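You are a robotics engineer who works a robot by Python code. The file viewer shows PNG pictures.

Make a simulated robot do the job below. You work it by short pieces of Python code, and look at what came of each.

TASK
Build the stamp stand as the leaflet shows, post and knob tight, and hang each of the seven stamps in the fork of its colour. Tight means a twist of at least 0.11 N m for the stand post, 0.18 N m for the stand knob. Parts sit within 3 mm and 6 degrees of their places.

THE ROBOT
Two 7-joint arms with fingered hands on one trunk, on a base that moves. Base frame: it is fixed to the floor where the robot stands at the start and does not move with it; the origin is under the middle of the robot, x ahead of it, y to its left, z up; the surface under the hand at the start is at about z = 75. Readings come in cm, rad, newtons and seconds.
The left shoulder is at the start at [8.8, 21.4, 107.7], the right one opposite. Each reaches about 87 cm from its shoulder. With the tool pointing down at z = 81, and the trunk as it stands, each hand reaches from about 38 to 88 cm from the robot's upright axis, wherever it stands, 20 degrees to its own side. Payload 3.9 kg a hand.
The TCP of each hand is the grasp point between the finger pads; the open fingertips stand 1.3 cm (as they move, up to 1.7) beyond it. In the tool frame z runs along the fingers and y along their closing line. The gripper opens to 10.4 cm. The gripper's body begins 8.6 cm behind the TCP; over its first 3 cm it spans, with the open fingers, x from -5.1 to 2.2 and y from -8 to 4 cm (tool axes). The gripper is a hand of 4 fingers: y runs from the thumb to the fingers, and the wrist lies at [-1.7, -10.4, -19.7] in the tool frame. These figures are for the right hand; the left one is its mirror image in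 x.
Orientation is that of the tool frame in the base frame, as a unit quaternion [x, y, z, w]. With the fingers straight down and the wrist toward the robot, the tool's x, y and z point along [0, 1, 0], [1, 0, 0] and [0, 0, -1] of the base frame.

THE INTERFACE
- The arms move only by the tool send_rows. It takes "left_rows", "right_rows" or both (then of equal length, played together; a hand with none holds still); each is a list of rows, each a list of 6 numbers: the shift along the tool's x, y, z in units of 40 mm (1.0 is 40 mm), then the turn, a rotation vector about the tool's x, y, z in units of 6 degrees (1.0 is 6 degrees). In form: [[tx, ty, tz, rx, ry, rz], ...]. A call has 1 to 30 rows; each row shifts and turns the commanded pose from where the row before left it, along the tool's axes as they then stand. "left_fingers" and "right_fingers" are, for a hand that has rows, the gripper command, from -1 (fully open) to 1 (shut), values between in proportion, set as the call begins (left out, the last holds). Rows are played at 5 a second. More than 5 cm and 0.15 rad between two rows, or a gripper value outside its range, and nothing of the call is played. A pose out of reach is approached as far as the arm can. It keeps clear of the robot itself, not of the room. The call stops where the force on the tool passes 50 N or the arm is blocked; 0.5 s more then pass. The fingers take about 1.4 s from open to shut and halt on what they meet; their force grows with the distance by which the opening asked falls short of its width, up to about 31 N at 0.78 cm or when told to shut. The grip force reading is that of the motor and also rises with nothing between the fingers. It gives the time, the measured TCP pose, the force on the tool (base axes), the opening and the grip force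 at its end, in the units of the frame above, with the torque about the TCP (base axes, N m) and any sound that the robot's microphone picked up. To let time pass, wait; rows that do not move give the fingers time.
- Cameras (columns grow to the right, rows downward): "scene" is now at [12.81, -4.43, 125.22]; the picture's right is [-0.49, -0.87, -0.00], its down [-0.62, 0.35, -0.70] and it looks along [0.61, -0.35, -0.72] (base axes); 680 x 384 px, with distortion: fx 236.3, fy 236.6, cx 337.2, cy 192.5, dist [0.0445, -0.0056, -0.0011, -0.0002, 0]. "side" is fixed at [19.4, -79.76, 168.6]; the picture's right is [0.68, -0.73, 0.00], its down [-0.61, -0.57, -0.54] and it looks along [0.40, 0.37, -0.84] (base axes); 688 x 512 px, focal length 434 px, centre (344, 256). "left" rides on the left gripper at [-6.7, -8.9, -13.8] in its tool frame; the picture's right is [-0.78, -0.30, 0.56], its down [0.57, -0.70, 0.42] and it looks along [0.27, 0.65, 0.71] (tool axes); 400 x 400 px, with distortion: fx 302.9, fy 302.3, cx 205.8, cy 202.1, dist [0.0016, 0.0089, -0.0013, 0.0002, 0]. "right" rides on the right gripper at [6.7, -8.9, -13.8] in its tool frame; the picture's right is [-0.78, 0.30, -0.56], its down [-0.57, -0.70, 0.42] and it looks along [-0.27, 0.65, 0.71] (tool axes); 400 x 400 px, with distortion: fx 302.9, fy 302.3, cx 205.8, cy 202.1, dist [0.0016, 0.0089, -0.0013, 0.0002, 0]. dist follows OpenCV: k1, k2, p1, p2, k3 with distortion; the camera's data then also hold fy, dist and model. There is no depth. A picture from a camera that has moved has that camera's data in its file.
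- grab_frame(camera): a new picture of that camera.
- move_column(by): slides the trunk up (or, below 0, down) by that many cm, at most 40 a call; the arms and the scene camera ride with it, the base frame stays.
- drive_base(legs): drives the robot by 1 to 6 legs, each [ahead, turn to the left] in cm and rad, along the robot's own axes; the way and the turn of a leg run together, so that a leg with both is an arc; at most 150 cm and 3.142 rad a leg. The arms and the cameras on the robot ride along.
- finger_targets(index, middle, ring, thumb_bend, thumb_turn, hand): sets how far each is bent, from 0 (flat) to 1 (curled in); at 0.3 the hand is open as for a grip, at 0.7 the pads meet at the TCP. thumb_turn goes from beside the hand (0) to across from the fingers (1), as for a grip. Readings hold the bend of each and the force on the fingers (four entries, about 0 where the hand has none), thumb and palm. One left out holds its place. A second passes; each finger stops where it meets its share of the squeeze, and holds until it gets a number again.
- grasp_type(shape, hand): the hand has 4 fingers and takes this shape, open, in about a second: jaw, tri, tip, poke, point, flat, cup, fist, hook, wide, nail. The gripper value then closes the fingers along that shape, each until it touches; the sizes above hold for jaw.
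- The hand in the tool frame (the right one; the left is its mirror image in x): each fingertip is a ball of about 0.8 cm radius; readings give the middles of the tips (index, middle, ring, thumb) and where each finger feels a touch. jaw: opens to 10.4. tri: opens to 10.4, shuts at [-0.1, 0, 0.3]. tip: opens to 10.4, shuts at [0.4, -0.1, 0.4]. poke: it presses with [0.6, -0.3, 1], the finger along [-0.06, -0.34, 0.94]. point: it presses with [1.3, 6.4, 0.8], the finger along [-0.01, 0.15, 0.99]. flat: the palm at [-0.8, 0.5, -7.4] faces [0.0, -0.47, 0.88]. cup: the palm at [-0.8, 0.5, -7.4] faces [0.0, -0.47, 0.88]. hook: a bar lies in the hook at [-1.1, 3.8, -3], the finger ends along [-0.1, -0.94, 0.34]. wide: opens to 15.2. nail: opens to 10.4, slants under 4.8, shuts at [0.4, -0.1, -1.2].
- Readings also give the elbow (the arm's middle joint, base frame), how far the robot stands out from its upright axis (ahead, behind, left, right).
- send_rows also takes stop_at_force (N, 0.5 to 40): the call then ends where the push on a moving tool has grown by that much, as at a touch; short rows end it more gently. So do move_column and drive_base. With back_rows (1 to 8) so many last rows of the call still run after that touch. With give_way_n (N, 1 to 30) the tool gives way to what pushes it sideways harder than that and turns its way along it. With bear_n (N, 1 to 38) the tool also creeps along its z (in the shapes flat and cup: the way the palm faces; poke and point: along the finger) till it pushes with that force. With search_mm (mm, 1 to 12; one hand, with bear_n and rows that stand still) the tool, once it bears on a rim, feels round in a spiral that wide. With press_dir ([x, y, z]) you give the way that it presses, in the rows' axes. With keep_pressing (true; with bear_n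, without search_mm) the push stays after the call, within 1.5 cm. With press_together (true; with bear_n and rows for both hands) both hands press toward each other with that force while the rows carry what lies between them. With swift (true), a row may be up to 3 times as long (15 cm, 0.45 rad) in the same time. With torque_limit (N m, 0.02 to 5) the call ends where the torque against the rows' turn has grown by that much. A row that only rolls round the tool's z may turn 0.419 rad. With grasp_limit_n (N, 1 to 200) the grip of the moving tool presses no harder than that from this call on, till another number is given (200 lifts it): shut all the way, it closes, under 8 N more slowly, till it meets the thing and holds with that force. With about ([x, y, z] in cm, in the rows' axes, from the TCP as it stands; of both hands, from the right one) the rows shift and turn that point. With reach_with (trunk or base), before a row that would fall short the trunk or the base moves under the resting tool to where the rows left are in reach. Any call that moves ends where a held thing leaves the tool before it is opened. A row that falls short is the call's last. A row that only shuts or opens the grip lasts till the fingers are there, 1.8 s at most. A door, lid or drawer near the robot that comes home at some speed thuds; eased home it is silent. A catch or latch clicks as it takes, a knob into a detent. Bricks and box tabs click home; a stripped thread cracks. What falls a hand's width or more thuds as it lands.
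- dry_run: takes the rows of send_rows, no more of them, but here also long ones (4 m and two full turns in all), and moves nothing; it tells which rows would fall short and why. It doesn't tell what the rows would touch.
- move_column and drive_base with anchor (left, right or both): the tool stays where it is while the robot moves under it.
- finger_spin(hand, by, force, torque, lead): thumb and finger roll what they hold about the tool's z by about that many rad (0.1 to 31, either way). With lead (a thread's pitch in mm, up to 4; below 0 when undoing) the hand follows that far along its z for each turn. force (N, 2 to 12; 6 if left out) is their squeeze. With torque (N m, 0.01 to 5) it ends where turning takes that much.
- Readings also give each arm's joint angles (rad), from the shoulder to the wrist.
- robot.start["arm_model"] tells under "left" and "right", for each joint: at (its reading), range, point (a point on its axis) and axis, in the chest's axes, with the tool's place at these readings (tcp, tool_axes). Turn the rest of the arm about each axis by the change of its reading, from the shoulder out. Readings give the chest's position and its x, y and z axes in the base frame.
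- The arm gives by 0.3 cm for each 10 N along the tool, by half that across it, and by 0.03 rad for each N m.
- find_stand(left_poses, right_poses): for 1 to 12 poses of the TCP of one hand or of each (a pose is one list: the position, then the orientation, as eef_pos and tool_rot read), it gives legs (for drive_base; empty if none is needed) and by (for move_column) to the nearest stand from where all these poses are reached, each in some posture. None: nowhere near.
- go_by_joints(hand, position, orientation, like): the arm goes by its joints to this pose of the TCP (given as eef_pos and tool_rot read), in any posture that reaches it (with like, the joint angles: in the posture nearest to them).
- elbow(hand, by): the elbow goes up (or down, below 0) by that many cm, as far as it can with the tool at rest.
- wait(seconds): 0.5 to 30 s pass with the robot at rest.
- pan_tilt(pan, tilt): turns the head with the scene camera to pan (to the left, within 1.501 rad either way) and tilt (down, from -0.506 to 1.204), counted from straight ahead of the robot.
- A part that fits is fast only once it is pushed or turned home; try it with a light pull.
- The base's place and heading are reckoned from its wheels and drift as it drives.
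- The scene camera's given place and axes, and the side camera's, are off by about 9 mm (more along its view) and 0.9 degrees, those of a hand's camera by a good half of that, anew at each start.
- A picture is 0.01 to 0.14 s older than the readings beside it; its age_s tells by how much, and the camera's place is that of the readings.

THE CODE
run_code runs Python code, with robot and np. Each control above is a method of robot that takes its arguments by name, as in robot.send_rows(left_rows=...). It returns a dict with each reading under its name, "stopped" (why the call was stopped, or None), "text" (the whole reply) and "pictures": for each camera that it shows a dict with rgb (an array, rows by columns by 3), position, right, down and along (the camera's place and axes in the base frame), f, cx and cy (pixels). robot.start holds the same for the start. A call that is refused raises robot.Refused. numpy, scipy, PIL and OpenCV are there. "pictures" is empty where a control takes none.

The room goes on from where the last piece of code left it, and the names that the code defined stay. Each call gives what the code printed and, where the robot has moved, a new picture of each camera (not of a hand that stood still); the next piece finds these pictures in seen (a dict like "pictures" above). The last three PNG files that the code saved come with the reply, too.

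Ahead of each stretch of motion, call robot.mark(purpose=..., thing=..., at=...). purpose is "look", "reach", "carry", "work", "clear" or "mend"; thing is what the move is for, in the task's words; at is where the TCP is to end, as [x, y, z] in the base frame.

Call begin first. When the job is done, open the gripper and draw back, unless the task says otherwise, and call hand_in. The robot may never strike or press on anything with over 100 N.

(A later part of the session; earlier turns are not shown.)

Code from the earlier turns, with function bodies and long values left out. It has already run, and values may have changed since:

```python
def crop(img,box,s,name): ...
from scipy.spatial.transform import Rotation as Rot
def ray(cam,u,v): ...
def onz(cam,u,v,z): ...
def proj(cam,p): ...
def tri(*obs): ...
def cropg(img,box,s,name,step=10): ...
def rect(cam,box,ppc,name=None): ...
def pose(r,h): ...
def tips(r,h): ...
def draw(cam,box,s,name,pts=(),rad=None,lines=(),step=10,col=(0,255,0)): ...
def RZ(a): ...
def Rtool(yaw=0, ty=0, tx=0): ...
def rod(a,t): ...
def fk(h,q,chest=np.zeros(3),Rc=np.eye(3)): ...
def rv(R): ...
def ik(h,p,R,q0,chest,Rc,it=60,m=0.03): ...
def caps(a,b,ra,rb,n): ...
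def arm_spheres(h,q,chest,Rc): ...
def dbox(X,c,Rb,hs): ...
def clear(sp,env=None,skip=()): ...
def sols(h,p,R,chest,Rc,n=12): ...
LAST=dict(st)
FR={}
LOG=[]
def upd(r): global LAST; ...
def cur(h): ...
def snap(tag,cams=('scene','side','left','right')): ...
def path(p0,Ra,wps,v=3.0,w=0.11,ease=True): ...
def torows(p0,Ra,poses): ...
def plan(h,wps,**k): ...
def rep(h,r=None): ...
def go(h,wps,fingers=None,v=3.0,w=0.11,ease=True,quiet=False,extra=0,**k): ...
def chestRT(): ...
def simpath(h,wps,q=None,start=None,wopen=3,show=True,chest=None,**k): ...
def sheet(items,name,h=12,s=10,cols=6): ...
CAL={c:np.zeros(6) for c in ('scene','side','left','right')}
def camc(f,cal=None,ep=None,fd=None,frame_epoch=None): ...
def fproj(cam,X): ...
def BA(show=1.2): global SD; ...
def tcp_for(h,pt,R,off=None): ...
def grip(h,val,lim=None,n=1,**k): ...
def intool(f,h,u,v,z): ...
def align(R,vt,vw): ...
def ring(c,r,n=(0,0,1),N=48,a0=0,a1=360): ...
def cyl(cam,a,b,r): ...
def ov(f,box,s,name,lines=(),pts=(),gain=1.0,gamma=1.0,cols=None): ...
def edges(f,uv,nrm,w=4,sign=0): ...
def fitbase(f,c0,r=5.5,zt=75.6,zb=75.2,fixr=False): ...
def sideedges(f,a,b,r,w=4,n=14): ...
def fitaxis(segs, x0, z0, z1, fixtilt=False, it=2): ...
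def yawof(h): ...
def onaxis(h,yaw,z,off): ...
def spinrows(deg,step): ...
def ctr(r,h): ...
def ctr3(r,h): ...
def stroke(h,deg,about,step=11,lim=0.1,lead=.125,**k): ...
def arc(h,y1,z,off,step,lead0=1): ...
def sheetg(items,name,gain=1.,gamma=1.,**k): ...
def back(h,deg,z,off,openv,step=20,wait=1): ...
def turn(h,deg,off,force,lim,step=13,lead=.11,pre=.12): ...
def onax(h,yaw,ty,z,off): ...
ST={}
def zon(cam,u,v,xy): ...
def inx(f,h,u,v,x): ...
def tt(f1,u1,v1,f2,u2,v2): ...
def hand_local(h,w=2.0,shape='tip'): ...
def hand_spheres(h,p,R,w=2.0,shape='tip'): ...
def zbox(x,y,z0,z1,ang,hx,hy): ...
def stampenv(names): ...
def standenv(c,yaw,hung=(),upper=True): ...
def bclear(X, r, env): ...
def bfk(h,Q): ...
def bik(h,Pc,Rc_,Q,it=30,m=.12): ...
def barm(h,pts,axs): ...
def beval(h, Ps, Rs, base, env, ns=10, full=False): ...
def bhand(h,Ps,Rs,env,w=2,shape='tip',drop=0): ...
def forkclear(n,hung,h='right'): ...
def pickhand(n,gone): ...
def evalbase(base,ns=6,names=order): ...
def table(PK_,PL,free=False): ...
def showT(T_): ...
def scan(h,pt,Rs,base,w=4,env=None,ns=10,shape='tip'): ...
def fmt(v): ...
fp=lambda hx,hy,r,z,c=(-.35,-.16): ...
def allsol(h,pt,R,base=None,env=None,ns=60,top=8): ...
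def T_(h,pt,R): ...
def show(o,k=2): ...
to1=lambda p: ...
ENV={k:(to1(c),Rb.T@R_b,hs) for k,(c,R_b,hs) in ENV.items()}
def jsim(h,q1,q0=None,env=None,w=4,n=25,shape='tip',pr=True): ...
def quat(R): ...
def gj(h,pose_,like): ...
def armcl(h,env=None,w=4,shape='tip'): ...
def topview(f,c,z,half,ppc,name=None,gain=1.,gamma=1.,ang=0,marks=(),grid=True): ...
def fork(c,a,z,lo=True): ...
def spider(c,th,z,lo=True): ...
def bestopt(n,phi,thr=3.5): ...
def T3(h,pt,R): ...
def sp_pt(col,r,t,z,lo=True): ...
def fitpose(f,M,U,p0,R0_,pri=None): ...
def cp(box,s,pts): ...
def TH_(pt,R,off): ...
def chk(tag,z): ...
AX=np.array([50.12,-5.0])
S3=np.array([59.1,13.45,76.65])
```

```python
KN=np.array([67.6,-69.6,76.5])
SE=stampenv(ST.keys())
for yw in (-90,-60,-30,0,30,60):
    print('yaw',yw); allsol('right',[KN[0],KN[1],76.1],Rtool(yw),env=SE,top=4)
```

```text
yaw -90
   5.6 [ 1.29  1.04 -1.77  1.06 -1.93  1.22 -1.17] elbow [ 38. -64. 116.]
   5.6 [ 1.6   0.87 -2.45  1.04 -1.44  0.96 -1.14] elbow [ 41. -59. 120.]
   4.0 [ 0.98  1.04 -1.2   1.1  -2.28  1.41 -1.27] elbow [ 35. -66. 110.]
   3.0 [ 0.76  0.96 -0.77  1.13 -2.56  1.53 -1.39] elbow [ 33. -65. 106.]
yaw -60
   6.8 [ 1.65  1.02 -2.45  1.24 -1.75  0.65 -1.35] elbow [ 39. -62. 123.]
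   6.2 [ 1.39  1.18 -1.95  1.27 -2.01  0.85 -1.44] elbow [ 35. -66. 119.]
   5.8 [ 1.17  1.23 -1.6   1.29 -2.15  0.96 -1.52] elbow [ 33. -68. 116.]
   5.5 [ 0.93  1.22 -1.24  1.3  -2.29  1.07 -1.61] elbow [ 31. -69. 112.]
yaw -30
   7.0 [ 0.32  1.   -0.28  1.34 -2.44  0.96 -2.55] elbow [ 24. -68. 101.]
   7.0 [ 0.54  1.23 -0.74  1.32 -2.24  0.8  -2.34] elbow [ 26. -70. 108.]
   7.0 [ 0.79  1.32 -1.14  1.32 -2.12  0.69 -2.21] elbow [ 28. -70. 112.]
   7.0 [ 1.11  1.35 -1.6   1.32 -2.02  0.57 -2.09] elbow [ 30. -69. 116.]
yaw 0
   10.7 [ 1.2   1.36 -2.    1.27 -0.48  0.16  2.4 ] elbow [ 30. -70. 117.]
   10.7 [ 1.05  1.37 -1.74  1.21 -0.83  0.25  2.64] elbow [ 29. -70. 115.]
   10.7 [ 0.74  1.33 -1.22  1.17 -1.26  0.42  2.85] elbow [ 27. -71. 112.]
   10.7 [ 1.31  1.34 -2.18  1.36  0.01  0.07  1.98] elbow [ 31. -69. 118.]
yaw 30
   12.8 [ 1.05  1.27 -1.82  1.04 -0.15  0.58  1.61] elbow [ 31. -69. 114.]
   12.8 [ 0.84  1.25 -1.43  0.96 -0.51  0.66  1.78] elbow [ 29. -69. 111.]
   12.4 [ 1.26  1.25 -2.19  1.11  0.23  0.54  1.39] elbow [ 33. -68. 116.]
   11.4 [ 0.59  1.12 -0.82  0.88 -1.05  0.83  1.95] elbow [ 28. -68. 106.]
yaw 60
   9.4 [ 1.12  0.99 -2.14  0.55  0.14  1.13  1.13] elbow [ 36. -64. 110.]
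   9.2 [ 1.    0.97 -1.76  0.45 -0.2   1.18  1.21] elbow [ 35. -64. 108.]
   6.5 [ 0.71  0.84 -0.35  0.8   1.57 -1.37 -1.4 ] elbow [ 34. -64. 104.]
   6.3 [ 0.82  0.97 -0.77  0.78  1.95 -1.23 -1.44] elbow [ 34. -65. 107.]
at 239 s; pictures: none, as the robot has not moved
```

```python
ENV.update({k:v for k,v in SE.items()})
p,R=cur('right')
wr=[(p+[0,0,3],R),(p+[0.1,0,6.2],R),T3('right',[57,-7,99],Rtool(-30)),T3('right',[67,-20,101],Rtool(-50)),T3('right',[69,-42,100],Rtool(-60)),T3('right',[68,-62,93],Rtool(-60)),T3('right',[67.6,-69,85],Rtool(-60)),T3('right',[67.6,-69.6,79.5],Rtool(-60))]
o=simpath('right',wr+[T3('right',[67.6,-69.6,76.1],Rtool(-60))],wopen=4.5,v=4); show(o)
psi=208;y0=55
wl=[T3('left',[60.3,16,98],Rtool(y0+(psi-y0)*.4)),T3('left',[59.3,14,89],Rtool(y0+(psi-y0)*.85)),T3('left',[59.1,13.45,83],Rtool(psi)),T3('left',[59.1,13.45,80],Rtool(psi))]
o=simpath('left',wl,wopen=4.5); show(o,3)
print(len(plan('right',wr,v=3.8)),len(plan('left',wl,w=.12)))
```

```text
max ik err 0.01 arm (np.float64(6.210344630230047), 'leaf') hand (np.float64(0.3226227130331568), 'post') q end [ 1.46  1.14 -2.07  1.25 -1.95  0.81 -1.43]
[[ 50.03  -5.1   92.55   2.08   0.11  -1.65   1.57  -1.75   1.41  -1.05   0.01  10.89   0.32]
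 [ 50.67  -5.19  98.03   2.13   0.18  -1.58   1.55  -1.67   1.48  -1.12   0.    15.59   2.74]
 [ 57.23  -6.99  99.39   2.09   0.19  -1.62   1.34  -1.62   1.53  -1.16   0.    13.99   5.19]
 [ 63.03 -12.13 100.65   2.05   0.27  -1.66   1.25  -1.6    1.56  -1.2    0.    12.6    7.09]
 [ 66.99 -19.52 101.35   2.02   0.41  -1.72   1.25  -1.6    1.58  -1.2    0.    12.77   9.53]
 [ 68.14 -26.98 101.22   1.99   0.6   -1.76   1.37  -1.62   1.55  -1.2    0.    13.53   8.22]
 [ 68.87 -35.11 100.84   1.97   0.79  -1.81   1.47  -1.66   1.51  -1.22   0.    14.21   6.5 ]
 [ 69.08 -43.04 100.24   1.95   0.96  -1.87   1.54  -1.7    1.46  -1.28   0.    13.     5.37]
 [ 68.79 -50.94  98.44   1.91   1.14  -1.92   1.59  -1.77   1.37  -1.37   0.    11.51   4.79]
 [ 68.3  -58.44  95.34   1.85   1.26  -1.98   1.58  -1.83   1.25  -1.46   0.    10.18   4.6 ]
 [ 67.91 -64.9   91.14   1.76   1.33  -2.02   1.52  -1.87   1.1   -1.52   0.     9.52   5.73]
 [ 67.69 -69.1   84.53   1.62   1.28  -2.06   1.4   -1.91   0.94  -1.52   0.     7.01   6.85]
 [ 67.69 -69.55  77.76   1.48   1.17  -2.07   1.28  -1.94   0.83  -1.44   0.     6.83   6.09]
 [ 67.69 -69.55  76.45   1.46   1.14  -2.07   1.25  -1.95   0.81  -1.43   0.     6.21   5.83]]
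max ik err 0.02 arm (np.float64(9.458440380649883), 'redbox') hand (np.float64(7.737626213557844), 'redbox') q end [ 1.44  1.27 -2.19  1.22 -0.66  1.43  0.38]
[[ 60.71  17.26 102.18   2.2    1.95  -2.14   2.04  -1.95   1.48  -1.61   0.01  16.88  19.85]
 [ 60.67  16.96 101.45   2.17   1.79  -2.16   1.97  -1.88   1.6   -1.3    0.    17.75  19.56]
 [ 60.57  16.59 100.29   2.11   1.64  -2.17   1.85  -1.75   1.69  -1.     0.    19.06  17.03]
 [ 60.44  16.19  98.87   2.04   1.52  -2.18   1.72  -1.59   1.75  -0.73   0.    20.3   14.43]
 [ 60.26  15.74  97.24   1.95   1.43  -2.18   1.59  -1.43   1.78  -0.49   0.01  17.23  12.92]
 [ 59.95  15.21  95.2    1.86   1.38  -2.18   1.48  -1.25   1.78  -0.26   0.02  14.69  12.8 ]
 [ 59.6   14.66  92.69   1.77   1.35  -2.18   1.39  -1.08   1.75  -0.03   0.    13.    11.89]
 [ 59.31  14.14  89.64   1.67   1.34  -2.18   1.33  -0.91   1.67   0.18   0.    12.42  10.11]
 [ 59.08  13.61  85.36   1.55   1.33  -2.18   1.28  -0.74   1.54   0.37   0.    13.24   8.65]
 [ 59.05  13.54  80.35   1.44   1.27  -2.19   1.22  -0.66   1.43   0.38   0.02   9.46   7.74]]
27 26
at 239 s; pictures: none, as the robot has not moved
```

```python
def go2(rr,rl,delay_l=None,**k):
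    n=max(len(rr),len(rl)); Z=[[0.]*6]
    rr=rr+Z*(n-len(rr)); d=(n-len(rl)) if delay_l is None else delay_l
    rl=Z*d+rl; n=max(n,len(rl)); rl=rl+Z*(n-len(rl)); rr=rr+Z*(n-len(rr))
    while rr:
        r=upd(robot.send_rows(right_rows=rr[:30],left_rows=rl[:30],**k)); rr=rr[30:]; rl=rl[30:]
        if r['stopped']: break
    rep('right'); rep('left'); return r
robot.mark(purpose='clear',thing='spacer tube',at=[50.1,-5.1,97.5])
r=grip('right',0.1,None,n=3)
rr=plan('right',wr,v=3.8); rl=plan('left',wl,w=.12)
d=robot.dry_run(right_rows=rr,left_rows=[[0.]*6]*(len(rr)-len(rl))+rl); print(d['text'][:100])
if d['text'].startswith('every'):
    robot.mark(purpose='reach',thing='three-fork spider (left hand) and knob (right hand)',at=[59.1,13.5,80.3])
    r=go2(rr,rl,grasp_limit_n=200)
    snap('f0')
    ov(FR['leftf0'],np.array([130,150,380,400]),4,'a.png',lines=[ring(S3,1.3),ring(S3,.435)]+spider(S3,178,75.4,False))
    ov(FR['rightf0'],np.array([100,190,260,350]),6,'b.png',lines=cyl(camc(FR['rightf0']),np.r_[KN[:2],75],KN,1.4))
```

```text
right t 241.1 pos [49.98 -4.94 91.16] z [0.029, -0.015, -0.999] yaw -15.1 F [-0.2, 0.1, 0.7] T [0.02, -0.03, -0.03] w 4.69 gf 0.2 stop None
   tips [[0.99, 3.15, 0.4], [-1.05, 3.11, 0.32], [-3.01, -0.73, -5.37], [-0.09, -3.22, 0.26]] ff [0.0, 0.1, 0.1, 0.1, 0.0, 0.0] q [2.068, 0.084, -1.665, 1.553, -1.766, 1.395, -1.037] chest [10.4, -20.78, 115.68]
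every row is in reach
left fingertips at the last pose, as now bent (base frame): [[55.9, 12.9, 79.9
right t 247.1 pos [ 67.91 -69.45  80.02] z [0.001, 0.004, -1.0] yaw -59.7 F [-0.4, -0.1, 0.4] T [0.02, 0.06, 0.01] w 4.71 gf 0.1 stop None
   tips [[0.99, 3.15, 0.4], [-1.05, 3.11, 0.32], [-3.01, -0.73, -5.37], [-0.09, -3.22, 0.26]] ff [0.1, 0.1, 0.0, 0.0, 0.0, 0.0] q [1.513, 1.203, -2.051, 1.309, -1.934, 0.855, -1.471] chest [10.37, -20.76, 116.04]
left t 247.1 pos [59.1  13.59 80.25] z [-0.002, -0.008, -1.0] yaw -151.8 F [-0.2, -0.3, 0.2] T [0.0, -0.01, 0.0] w 4.66 gf 0.2 stop None
   tips [[-0.95, 3.11, 0.43], [1.07, 3.07, 0.38], [3.03, -0.74, -5.41], [0.04, -3.26, 0.31]] ff [0.1, 0.1, 0.0, 0.0, 0.0, 0.0] q [1.433, 1.257, -2.201, 1.204, -0.642, 1.429, 0.367] chest [10.37, -20.76, 116.04]
at 247 s; pictures: scene, right, left, side, a.png, b.png
```

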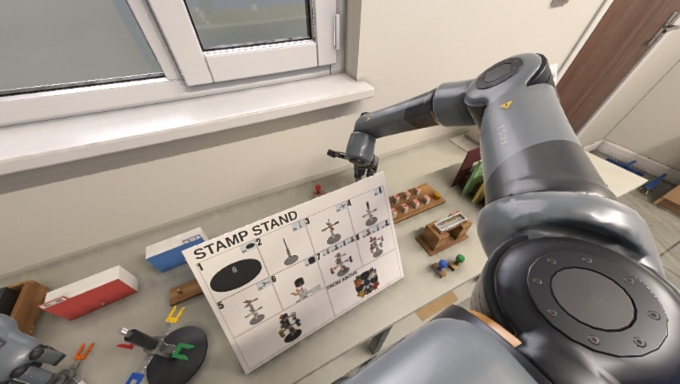

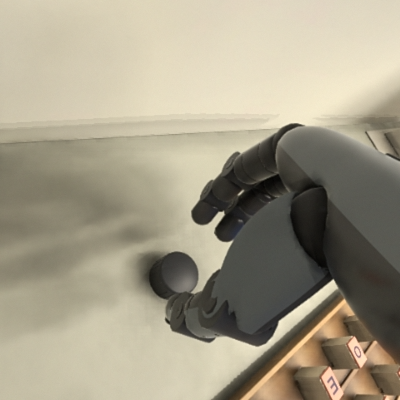

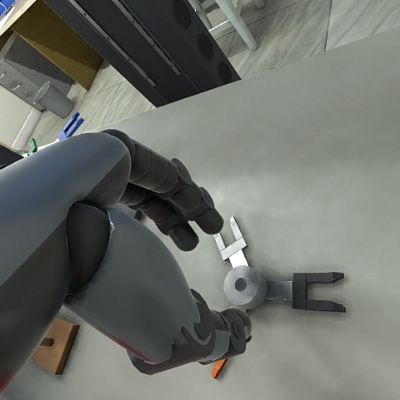

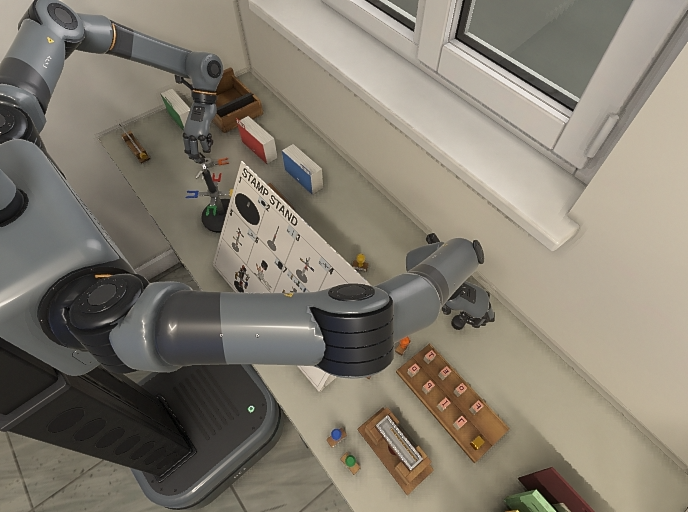

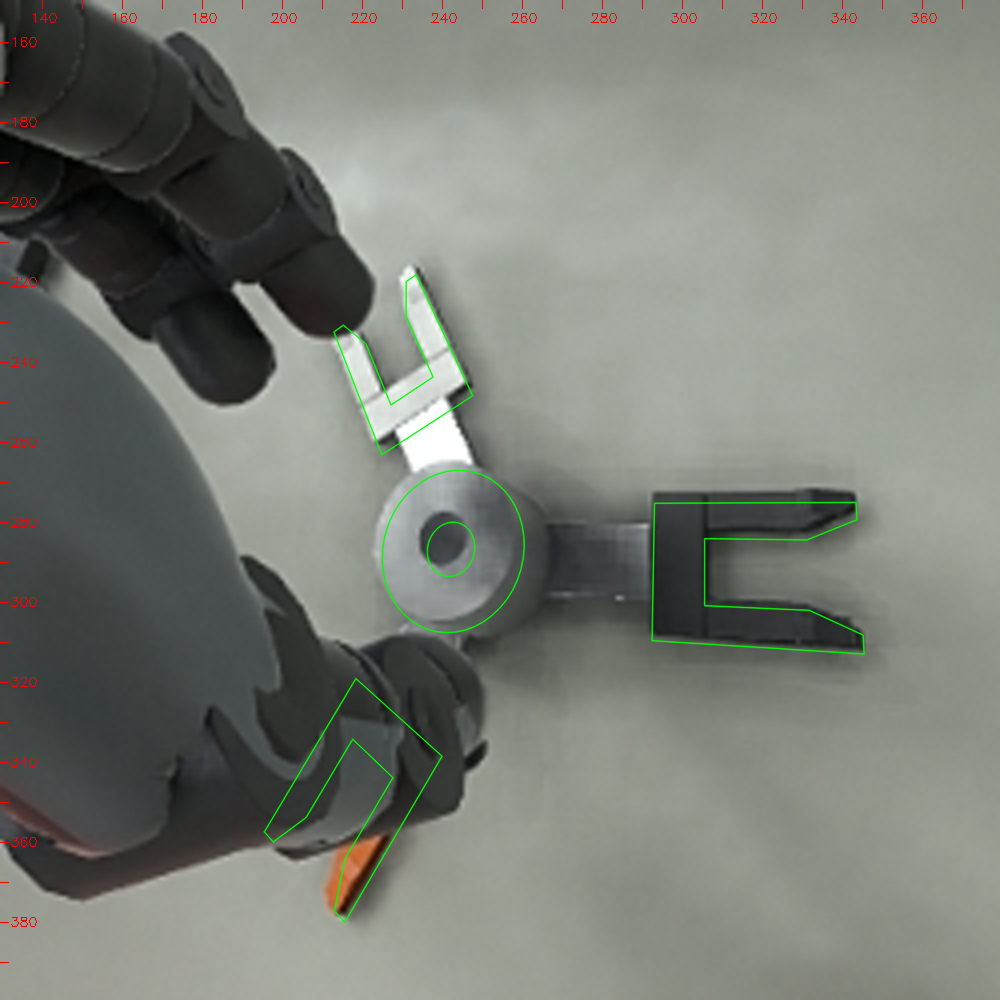

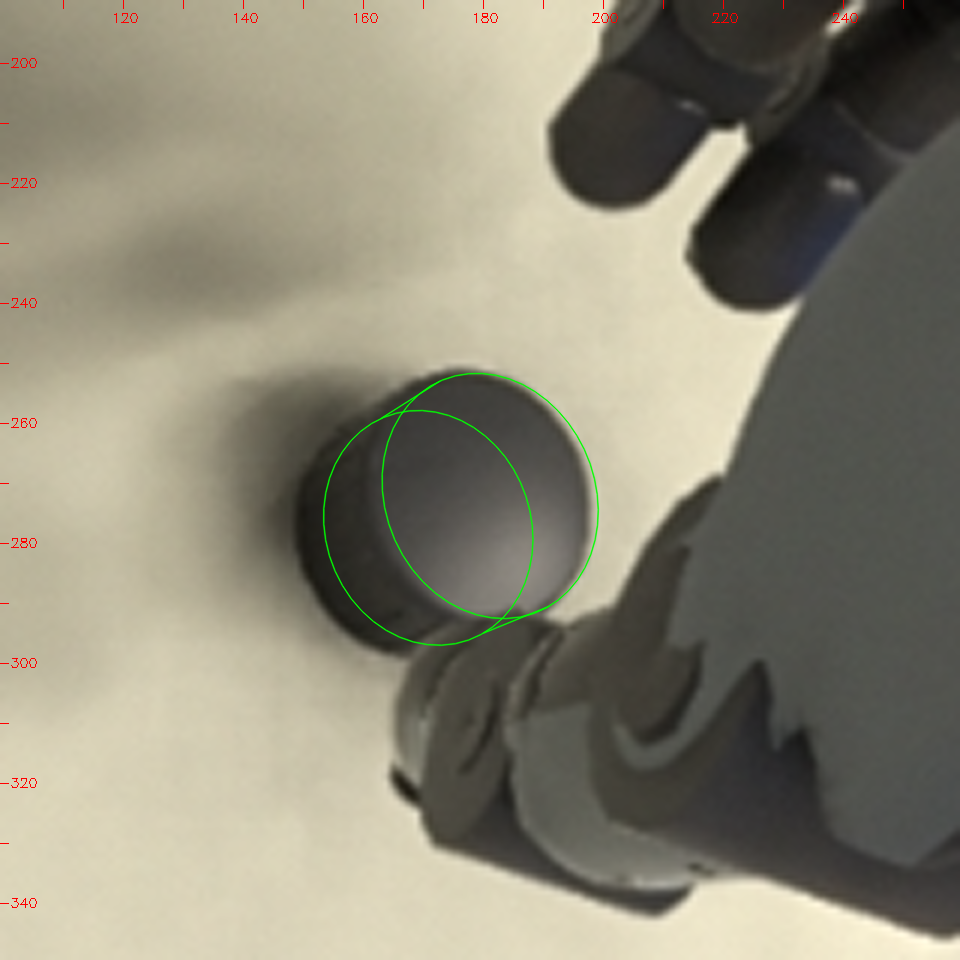

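```python
cl=camc(FR['leftf0']); cr=camc(FR['rightf0'])
S3=onz(cl,*cp((130,150),4,[(443,539)])[0],76.62); print(S3)
a=onz(cl,*cp((130,150),4,[(654,492)])[0],75.4); b=onz(cl,*cp((130,150),4,[(653,638)])[0],75.4); c=onz(cl,*cp((130,150),4,[(856,502)])[0],75.4); d=onz(cl,*cp((130,150),4,[(864,642)])[0],75.4)
v=(c+d-a-b)/2; print('black dir',np.degrees(np.arctan2(v[1],v[0])),(a+b)/2-v/np.linalg.norm(v)*2.9)
KN=onz(cr,*cp((100,190),6,[(478,493)])[0],76.65); print(KN)
RL=Rtool(208,0,-2.5); RK=Rtool(-60,0,1.0)
print(RL@[0,-2,0])
robot.mark(purpose='reach',thing='three-fork spider (left hand) and knob (right hand)',at=[S3[0],S3[1],76.55])
rl=plan('left',[T3('left',[S3[0],S3[1],77.6],RL)],v=.8); rr=plan('right',[T3('right',[KN[0],KN[1],77.6],RK)],v=.8)
r=go2(rr,rl,left_fingers=.33,right_fingers=.2)
snap('f1',('left','right'))
ov(FR['leftf1'],np.array([130,150,380,400]),4,'a.png',lines=[ring(S3,1.3),ring(S3,.435)]+spider(S3,178,75.4,False))
ov(FR['rightf1'],np.array([100,190,260,350]),6,'b.png',lines=cyl(camc(FR['rightf1']),np.r_[KN[:2],75],KN,1.45))
```

```text
[58.93 13.28 76.62]
black dir 87.46293616171552 [58.96 13.46 75.4 ]
[ 67.71 -69.32  76.65]
[ 1.76  0.94 -0.09]
right t 248.5 pos [ 67.7  -69.41  77.84] z [-0.008, 0.008, -1.0] yaw -60.1 F [0.4, 0.2, -0.7] T [0.03, 0.01, -0.01] w 4.07 gf 0.1 stop None
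   tips [[0.85, 2.84, 0.38], [-1.13, 2.91, 0.34], [-3.01, -0.73, -5.37], [0.04, -2.96, 0.34]] ff [0.1, 0.1, 0.0, 0.0, 0.0, 0.1] q [1.471, 1.168, -2.049, 1.272, -1.936, 0.838, -1.45] chest [10.39, -20.78, 116.03]
left t 248.5 pos [58.9  13.34 78.03] z [-0.036, -0.009, -0.999] yaw -151.9 F [-0.1, -0.4, 0.6] T [0.01, -0.01, -0.01] w 3.43 gf 0.0 stop None
   tips [[-0.9, 2.45, 0.4], [1.06, 2.57, 0.45], [3.03, -0.74, -5.41], [0.04, -2.58, 0.3]] ff [0.0, 0.0, 0.1, 0.0, 0.0, 0.0] q [1.372, 1.194, -2.196, 1.134, -0.614, 1.438, 0.344] chest [10.39, -20.78, 116.03]
at 249 s; pictures: scene, right, left, side, a.png, b.png
```

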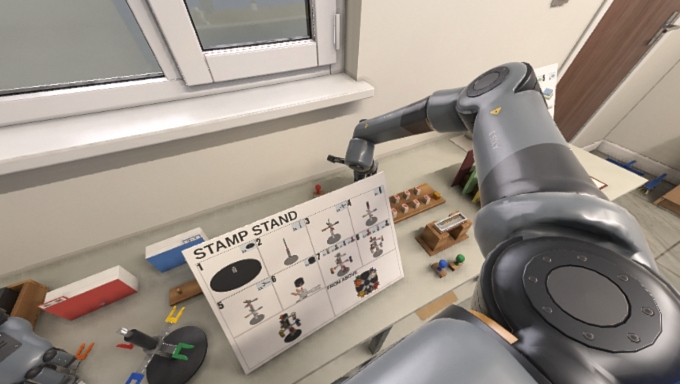

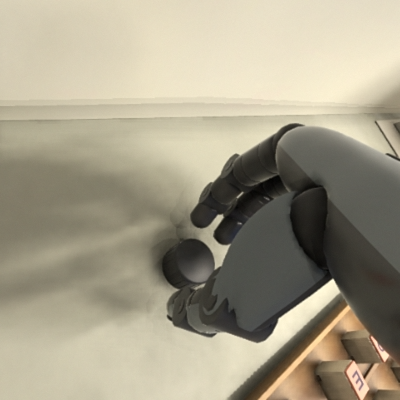

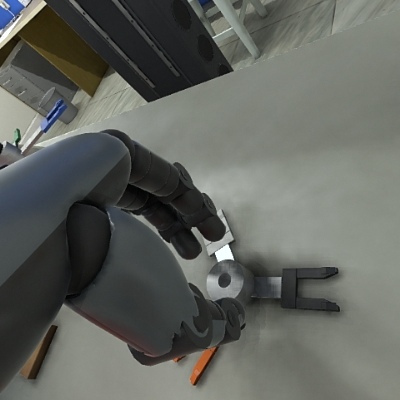

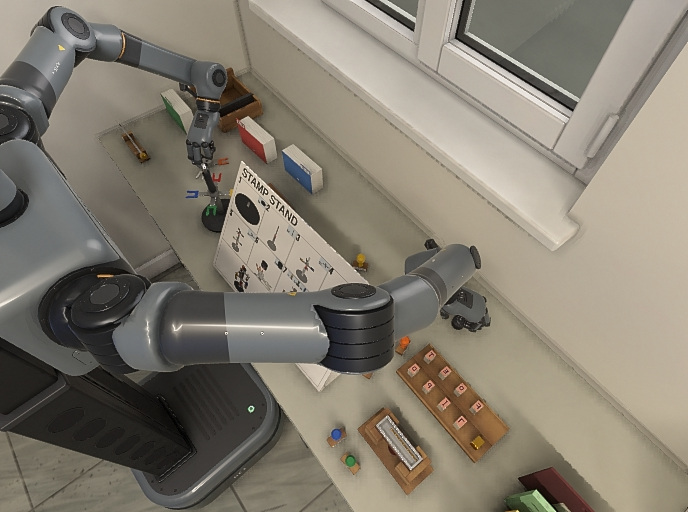

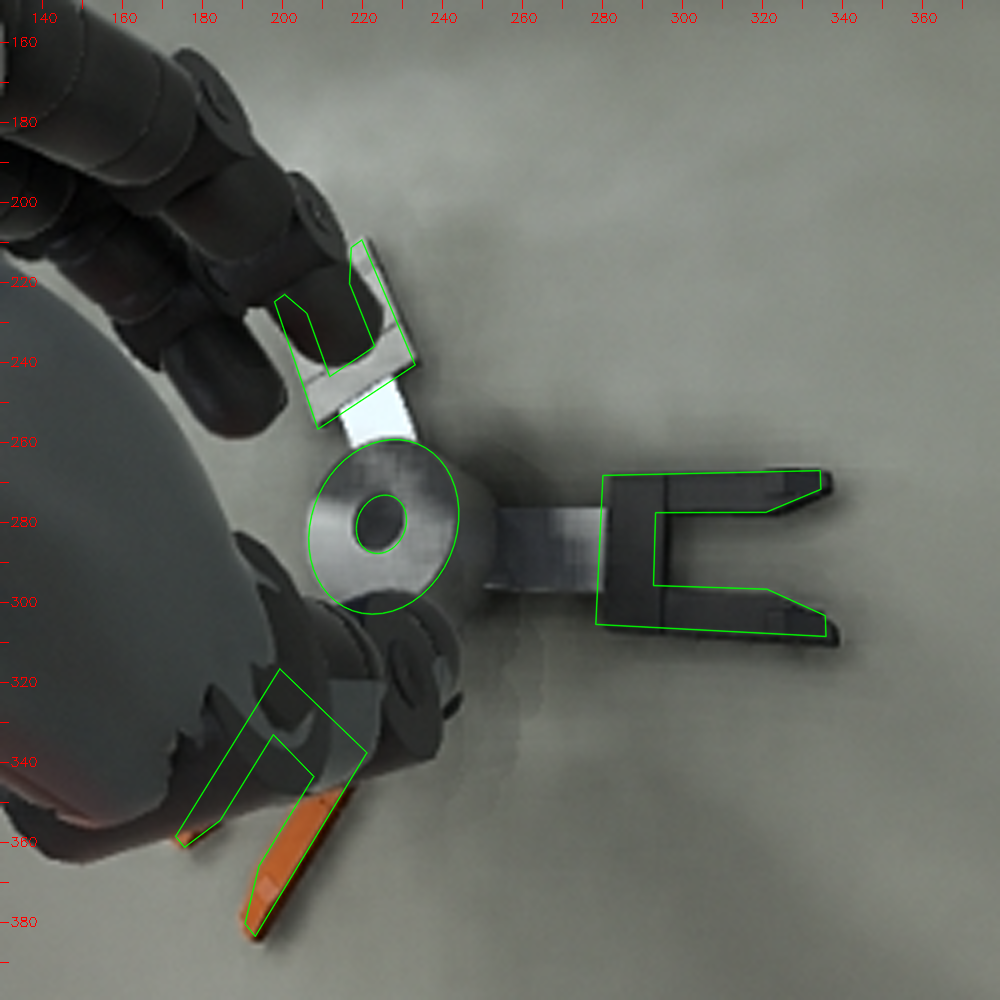

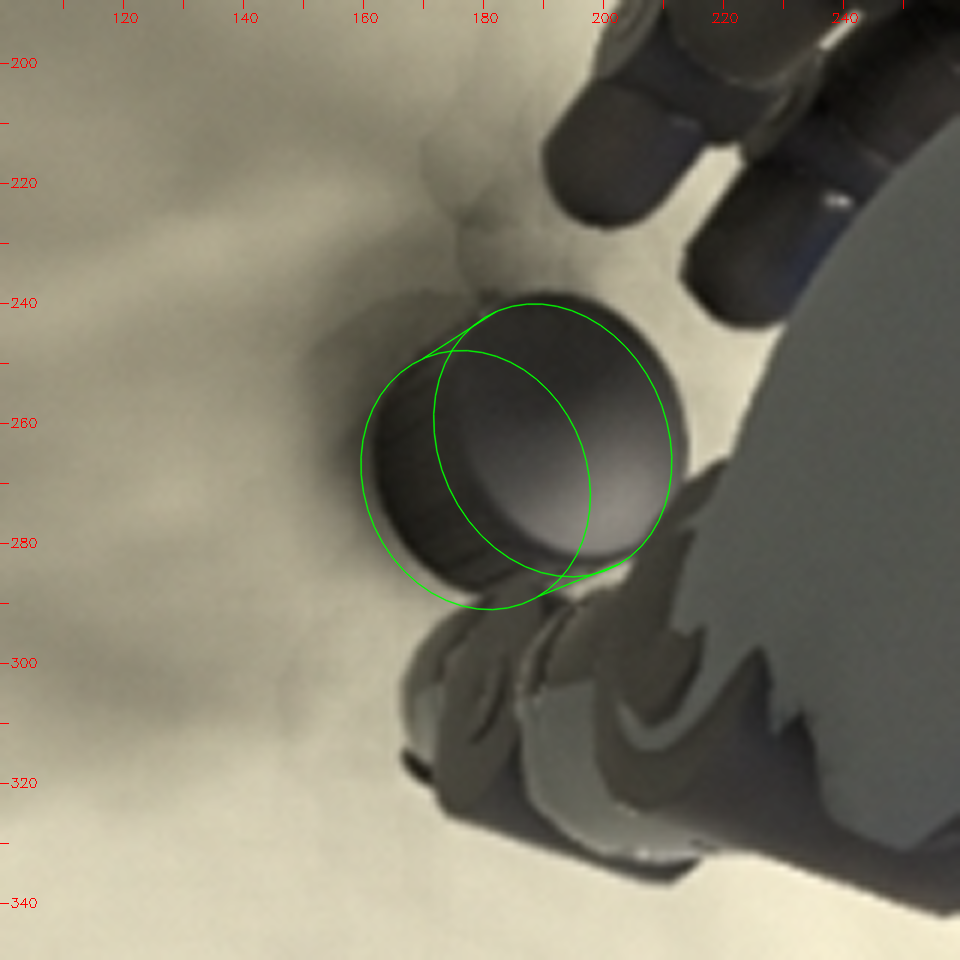

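```python
cr=camc(FR['rightf1'])
KN=onz(cr,*cp((100,190),6,[(519,425)])[0],76.72); print(KN)
RK=Rtool(-60)
rl=plan('left',[T3('left',[S3[0],S3[1]+.03,76.17],RL)],v=.45,ease=False); rr=plan('right',[T3('right',[KN[0],KN[1],76.1],RK)],v=.45,ease=False)
r=go2(rr,rl,delay_l=0,stop_at_force=3.5)
print(tips(LAST,'left'),tips(LAST,'right'))
snap('f2',('left','right'))
ov(FR['leftf2'],np.array([130,150,380,400]),4,'a.png',lines=[ring(S3,1.3),ring(S3,.435)]+spider(S3,178,75.4,False))
ov(FR['rightf2'],np.array([120,190,280,350]),6,'b.png',lines=cyl(camc(FR['rightf2']),np.r_[KN[:2],75],KN,1.45))
```

```text
[ 68.03 -68.93  76.72]
right t 249.8 pos [ 68.24 -68.74  76.5 ] z [-0.003, 0.003, -1.0] yaw -60.1 F [-0.1, 0.4, -0.1] T [-0.03, 0.01, 0.0] w 4.07 gf 0.1 stop None
   tips [[0.85, 2.84, 0.38], [-1.13, 2.91, 0.34], [-3.01, -0.73, -5.37], [0.04, -2.96, 0.34]] ff [0.0, 0.0, 0.1, 0.0, 0.1, 0.0] q [1.443, 1.121, -2.044, 1.234, -1.951, 0.827, -1.421] chest [10.4, -20.77, 116.03]
left t 249.8 pos [58.96 13.37 76.56] z [-0.036, -0.02, -0.999] yaw -152.5 F [-1.7, 0.0, 0.3] T [-0.01, 0.01, 0.0] w 3.45 gf 0.0 stop None
   tips [[-0.9, 2.45, 0.4], [1.06, 2.57, 0.45], [3.03, -0.74, -5.41], [0.04, -2.58, 0.3]] ff [0.1, 0.0, 0.0, 0.0, 0.0, 0.1] q [1.332, 1.164, -2.187, 1.094, -0.6, 1.431, 0.311] chest [10.4, -20.77, 116.03]
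[[56.36 13.03 76.26]
 [57.16 11.24 76.22]
 [61.21 11.13 81.94]
 [61.25 14.52 76.15]] [[ 70.39 -70.78  76.11]
 [ 68.71 -71.82  76.15]
 [ 65.28 -69.63  81.88]
 [ 66.8  -66.15  76.17]]
at 250 s; pictures: scene, right, left, side, a.png, b.png
```

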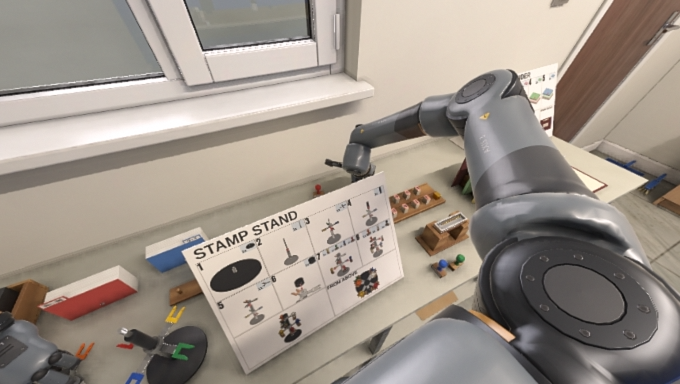

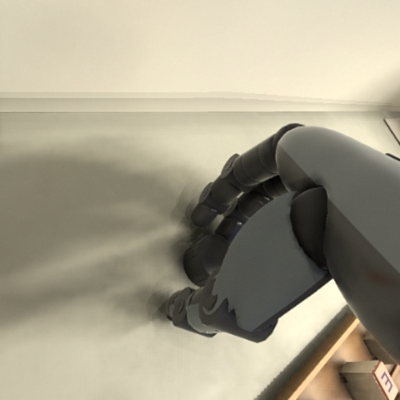

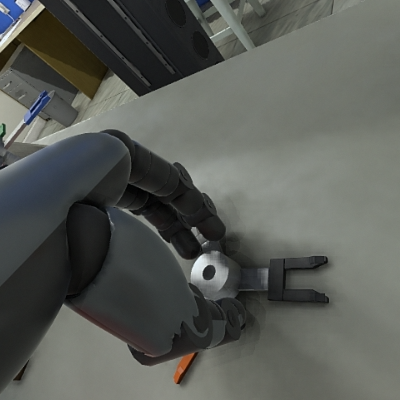

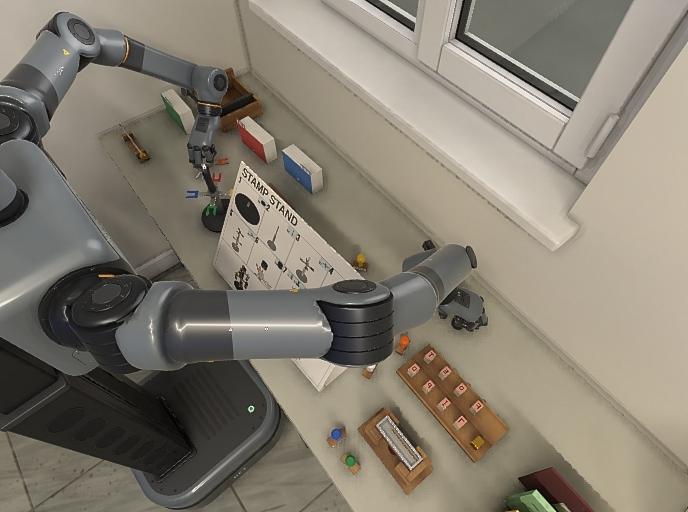

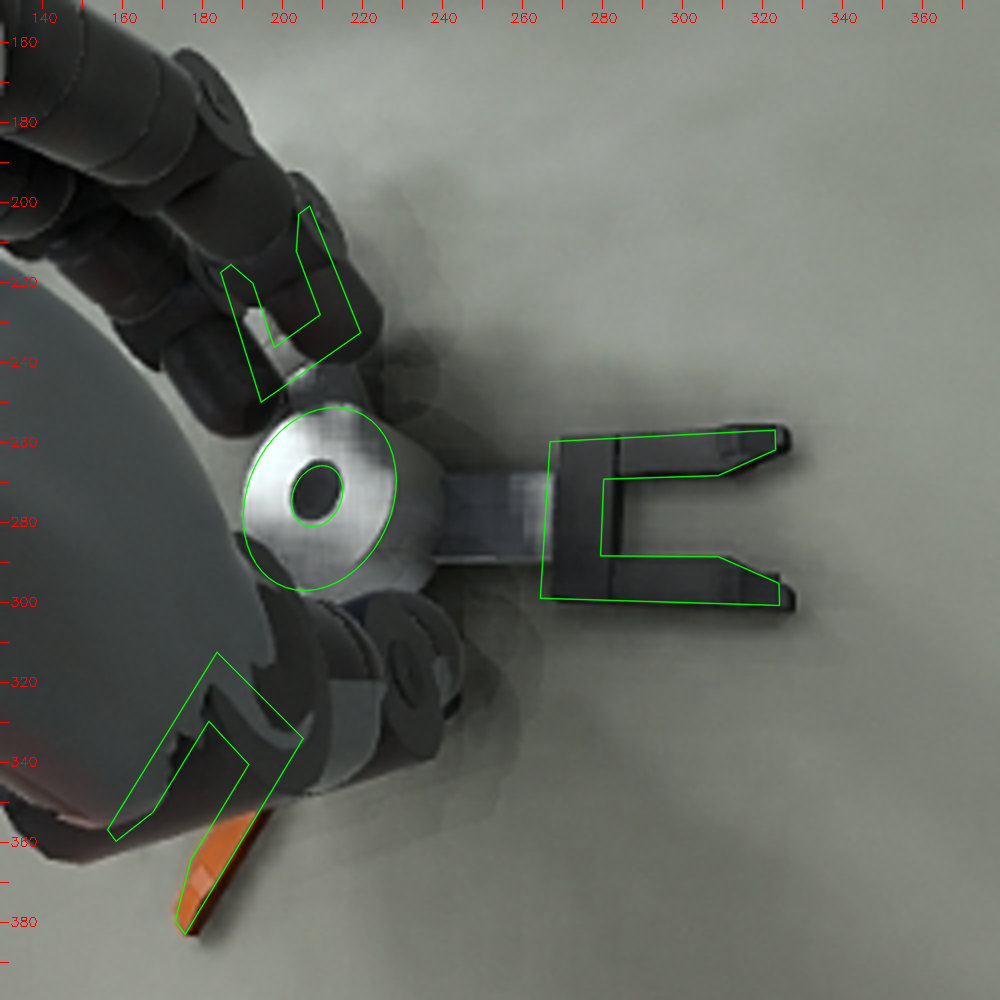

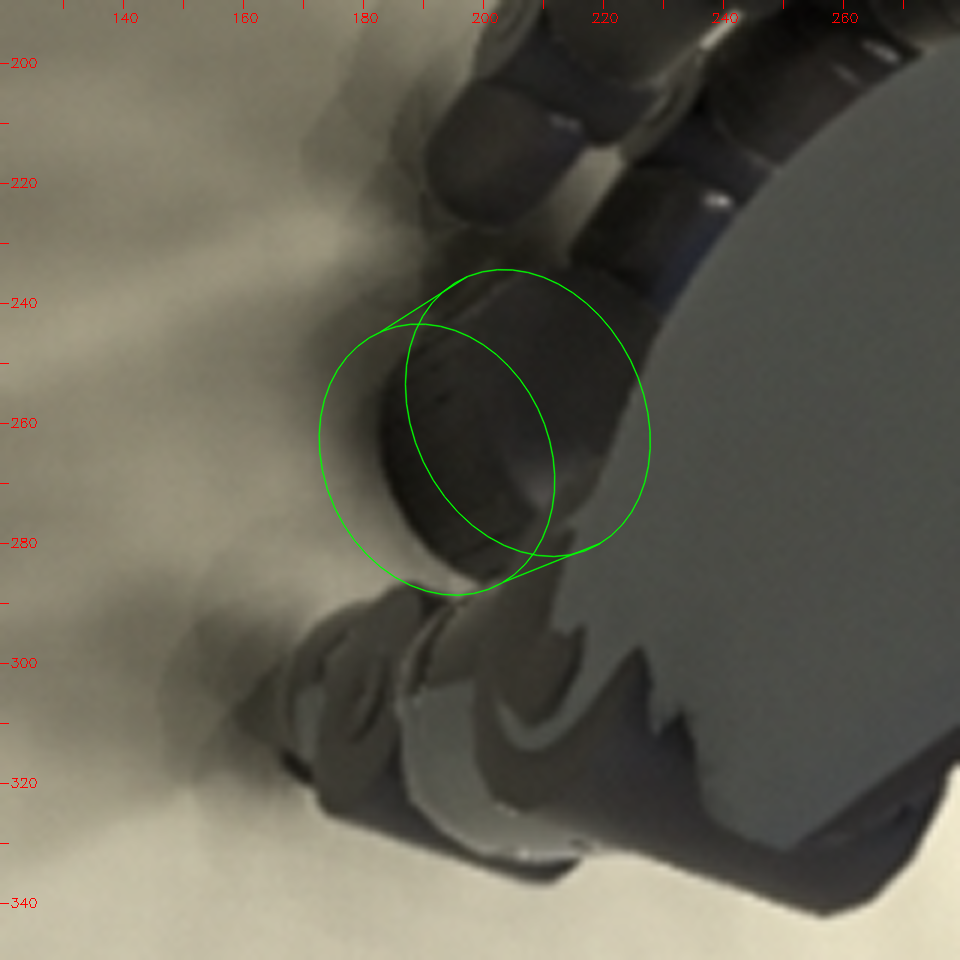

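```python
k1=onz(camc(FR['rightf1']),*cp((100,190),6,[(572,425)])[0],76.72); k2=onz(camc(FR['rightf2']),*cp((120,190),6,[(497,447)])[0],75.0); print(k1,k2)
KN=np.r_[(k1[:2]+k2[:2])/2,76.72]
rr=plan('right',[T3('right',[KN[0],KN[1],76.08],RK)],v=.4,ease=False)
r=upd(robot.send_rows(right_rows=rr+[[0.]*6],left_rows=[[0.]*6]*(len(rr)+1),left_fingers=1,grasp_limit_n=12)); rep('right'); rep('left')
snap('f3',('left','right'))
ov(FR['leftf3'],np.array([130,150,380,400]),4,'a.png',lines=[ring(S3,1.3),ring(S3,.435)]+spider(S3,178,75.4,False))
ov(FR['rightf3'],np.array([120,190,280,350]),6,'b.png',lines=cyl(camc(FR['rightf3']),np.r_[KN[:2],75],KN,1.45))
```

```text
[ 67.72 -69.51  76.72] [ 67.76 -69.61  75.  ]
right t 251.1 pos [ 67.91 -69.54  76.4 ] z [0.004, 0.001, -1.0] yaw -59.9 F [-0.4, 0.1, 0.7] T [0.0, 0.01, -0.01] w 4.07 gf 0.1 stop None
   tips [[0.85, 2.84, 0.38], [-1.13, 2.91, 0.34], [-3.01, -0.73, -5.37], [0.04, -2.96, 0.34]] ff [0.0, 0.0, 0.0, 0.1, 0.1, 0.0] q [1.442, 1.141, -2.051, 1.248, -1.965, 0.81, -1.419] chest [10.41, -20.76, 116.02]
left t 251.1 pos [59.01 13.39 76.51] z [-0.036, -0.02, -0.999] yaw -152.4 F [0.6, 0.2, -0.4] T [-0.02, 0.0, 0.0] w 1.93 gf 12.2 stop None
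   tips [[-0.8, 1.65, 0.34], [1.07, 1.46, 0.22], [2.93, -0.75, -5.62], [-0.01, -1.82, 0.18]] ff [4.6, 4.5, 0.0, 0.0, 8.8, 0.1] q [1.33, 1.162, -2.187, 1.091, -0.6, 1.431, 0.309] chest [10.41, -20.76, 116.02]
at 251 s; pictures: scene, right, left, side, a.png, b.png
```

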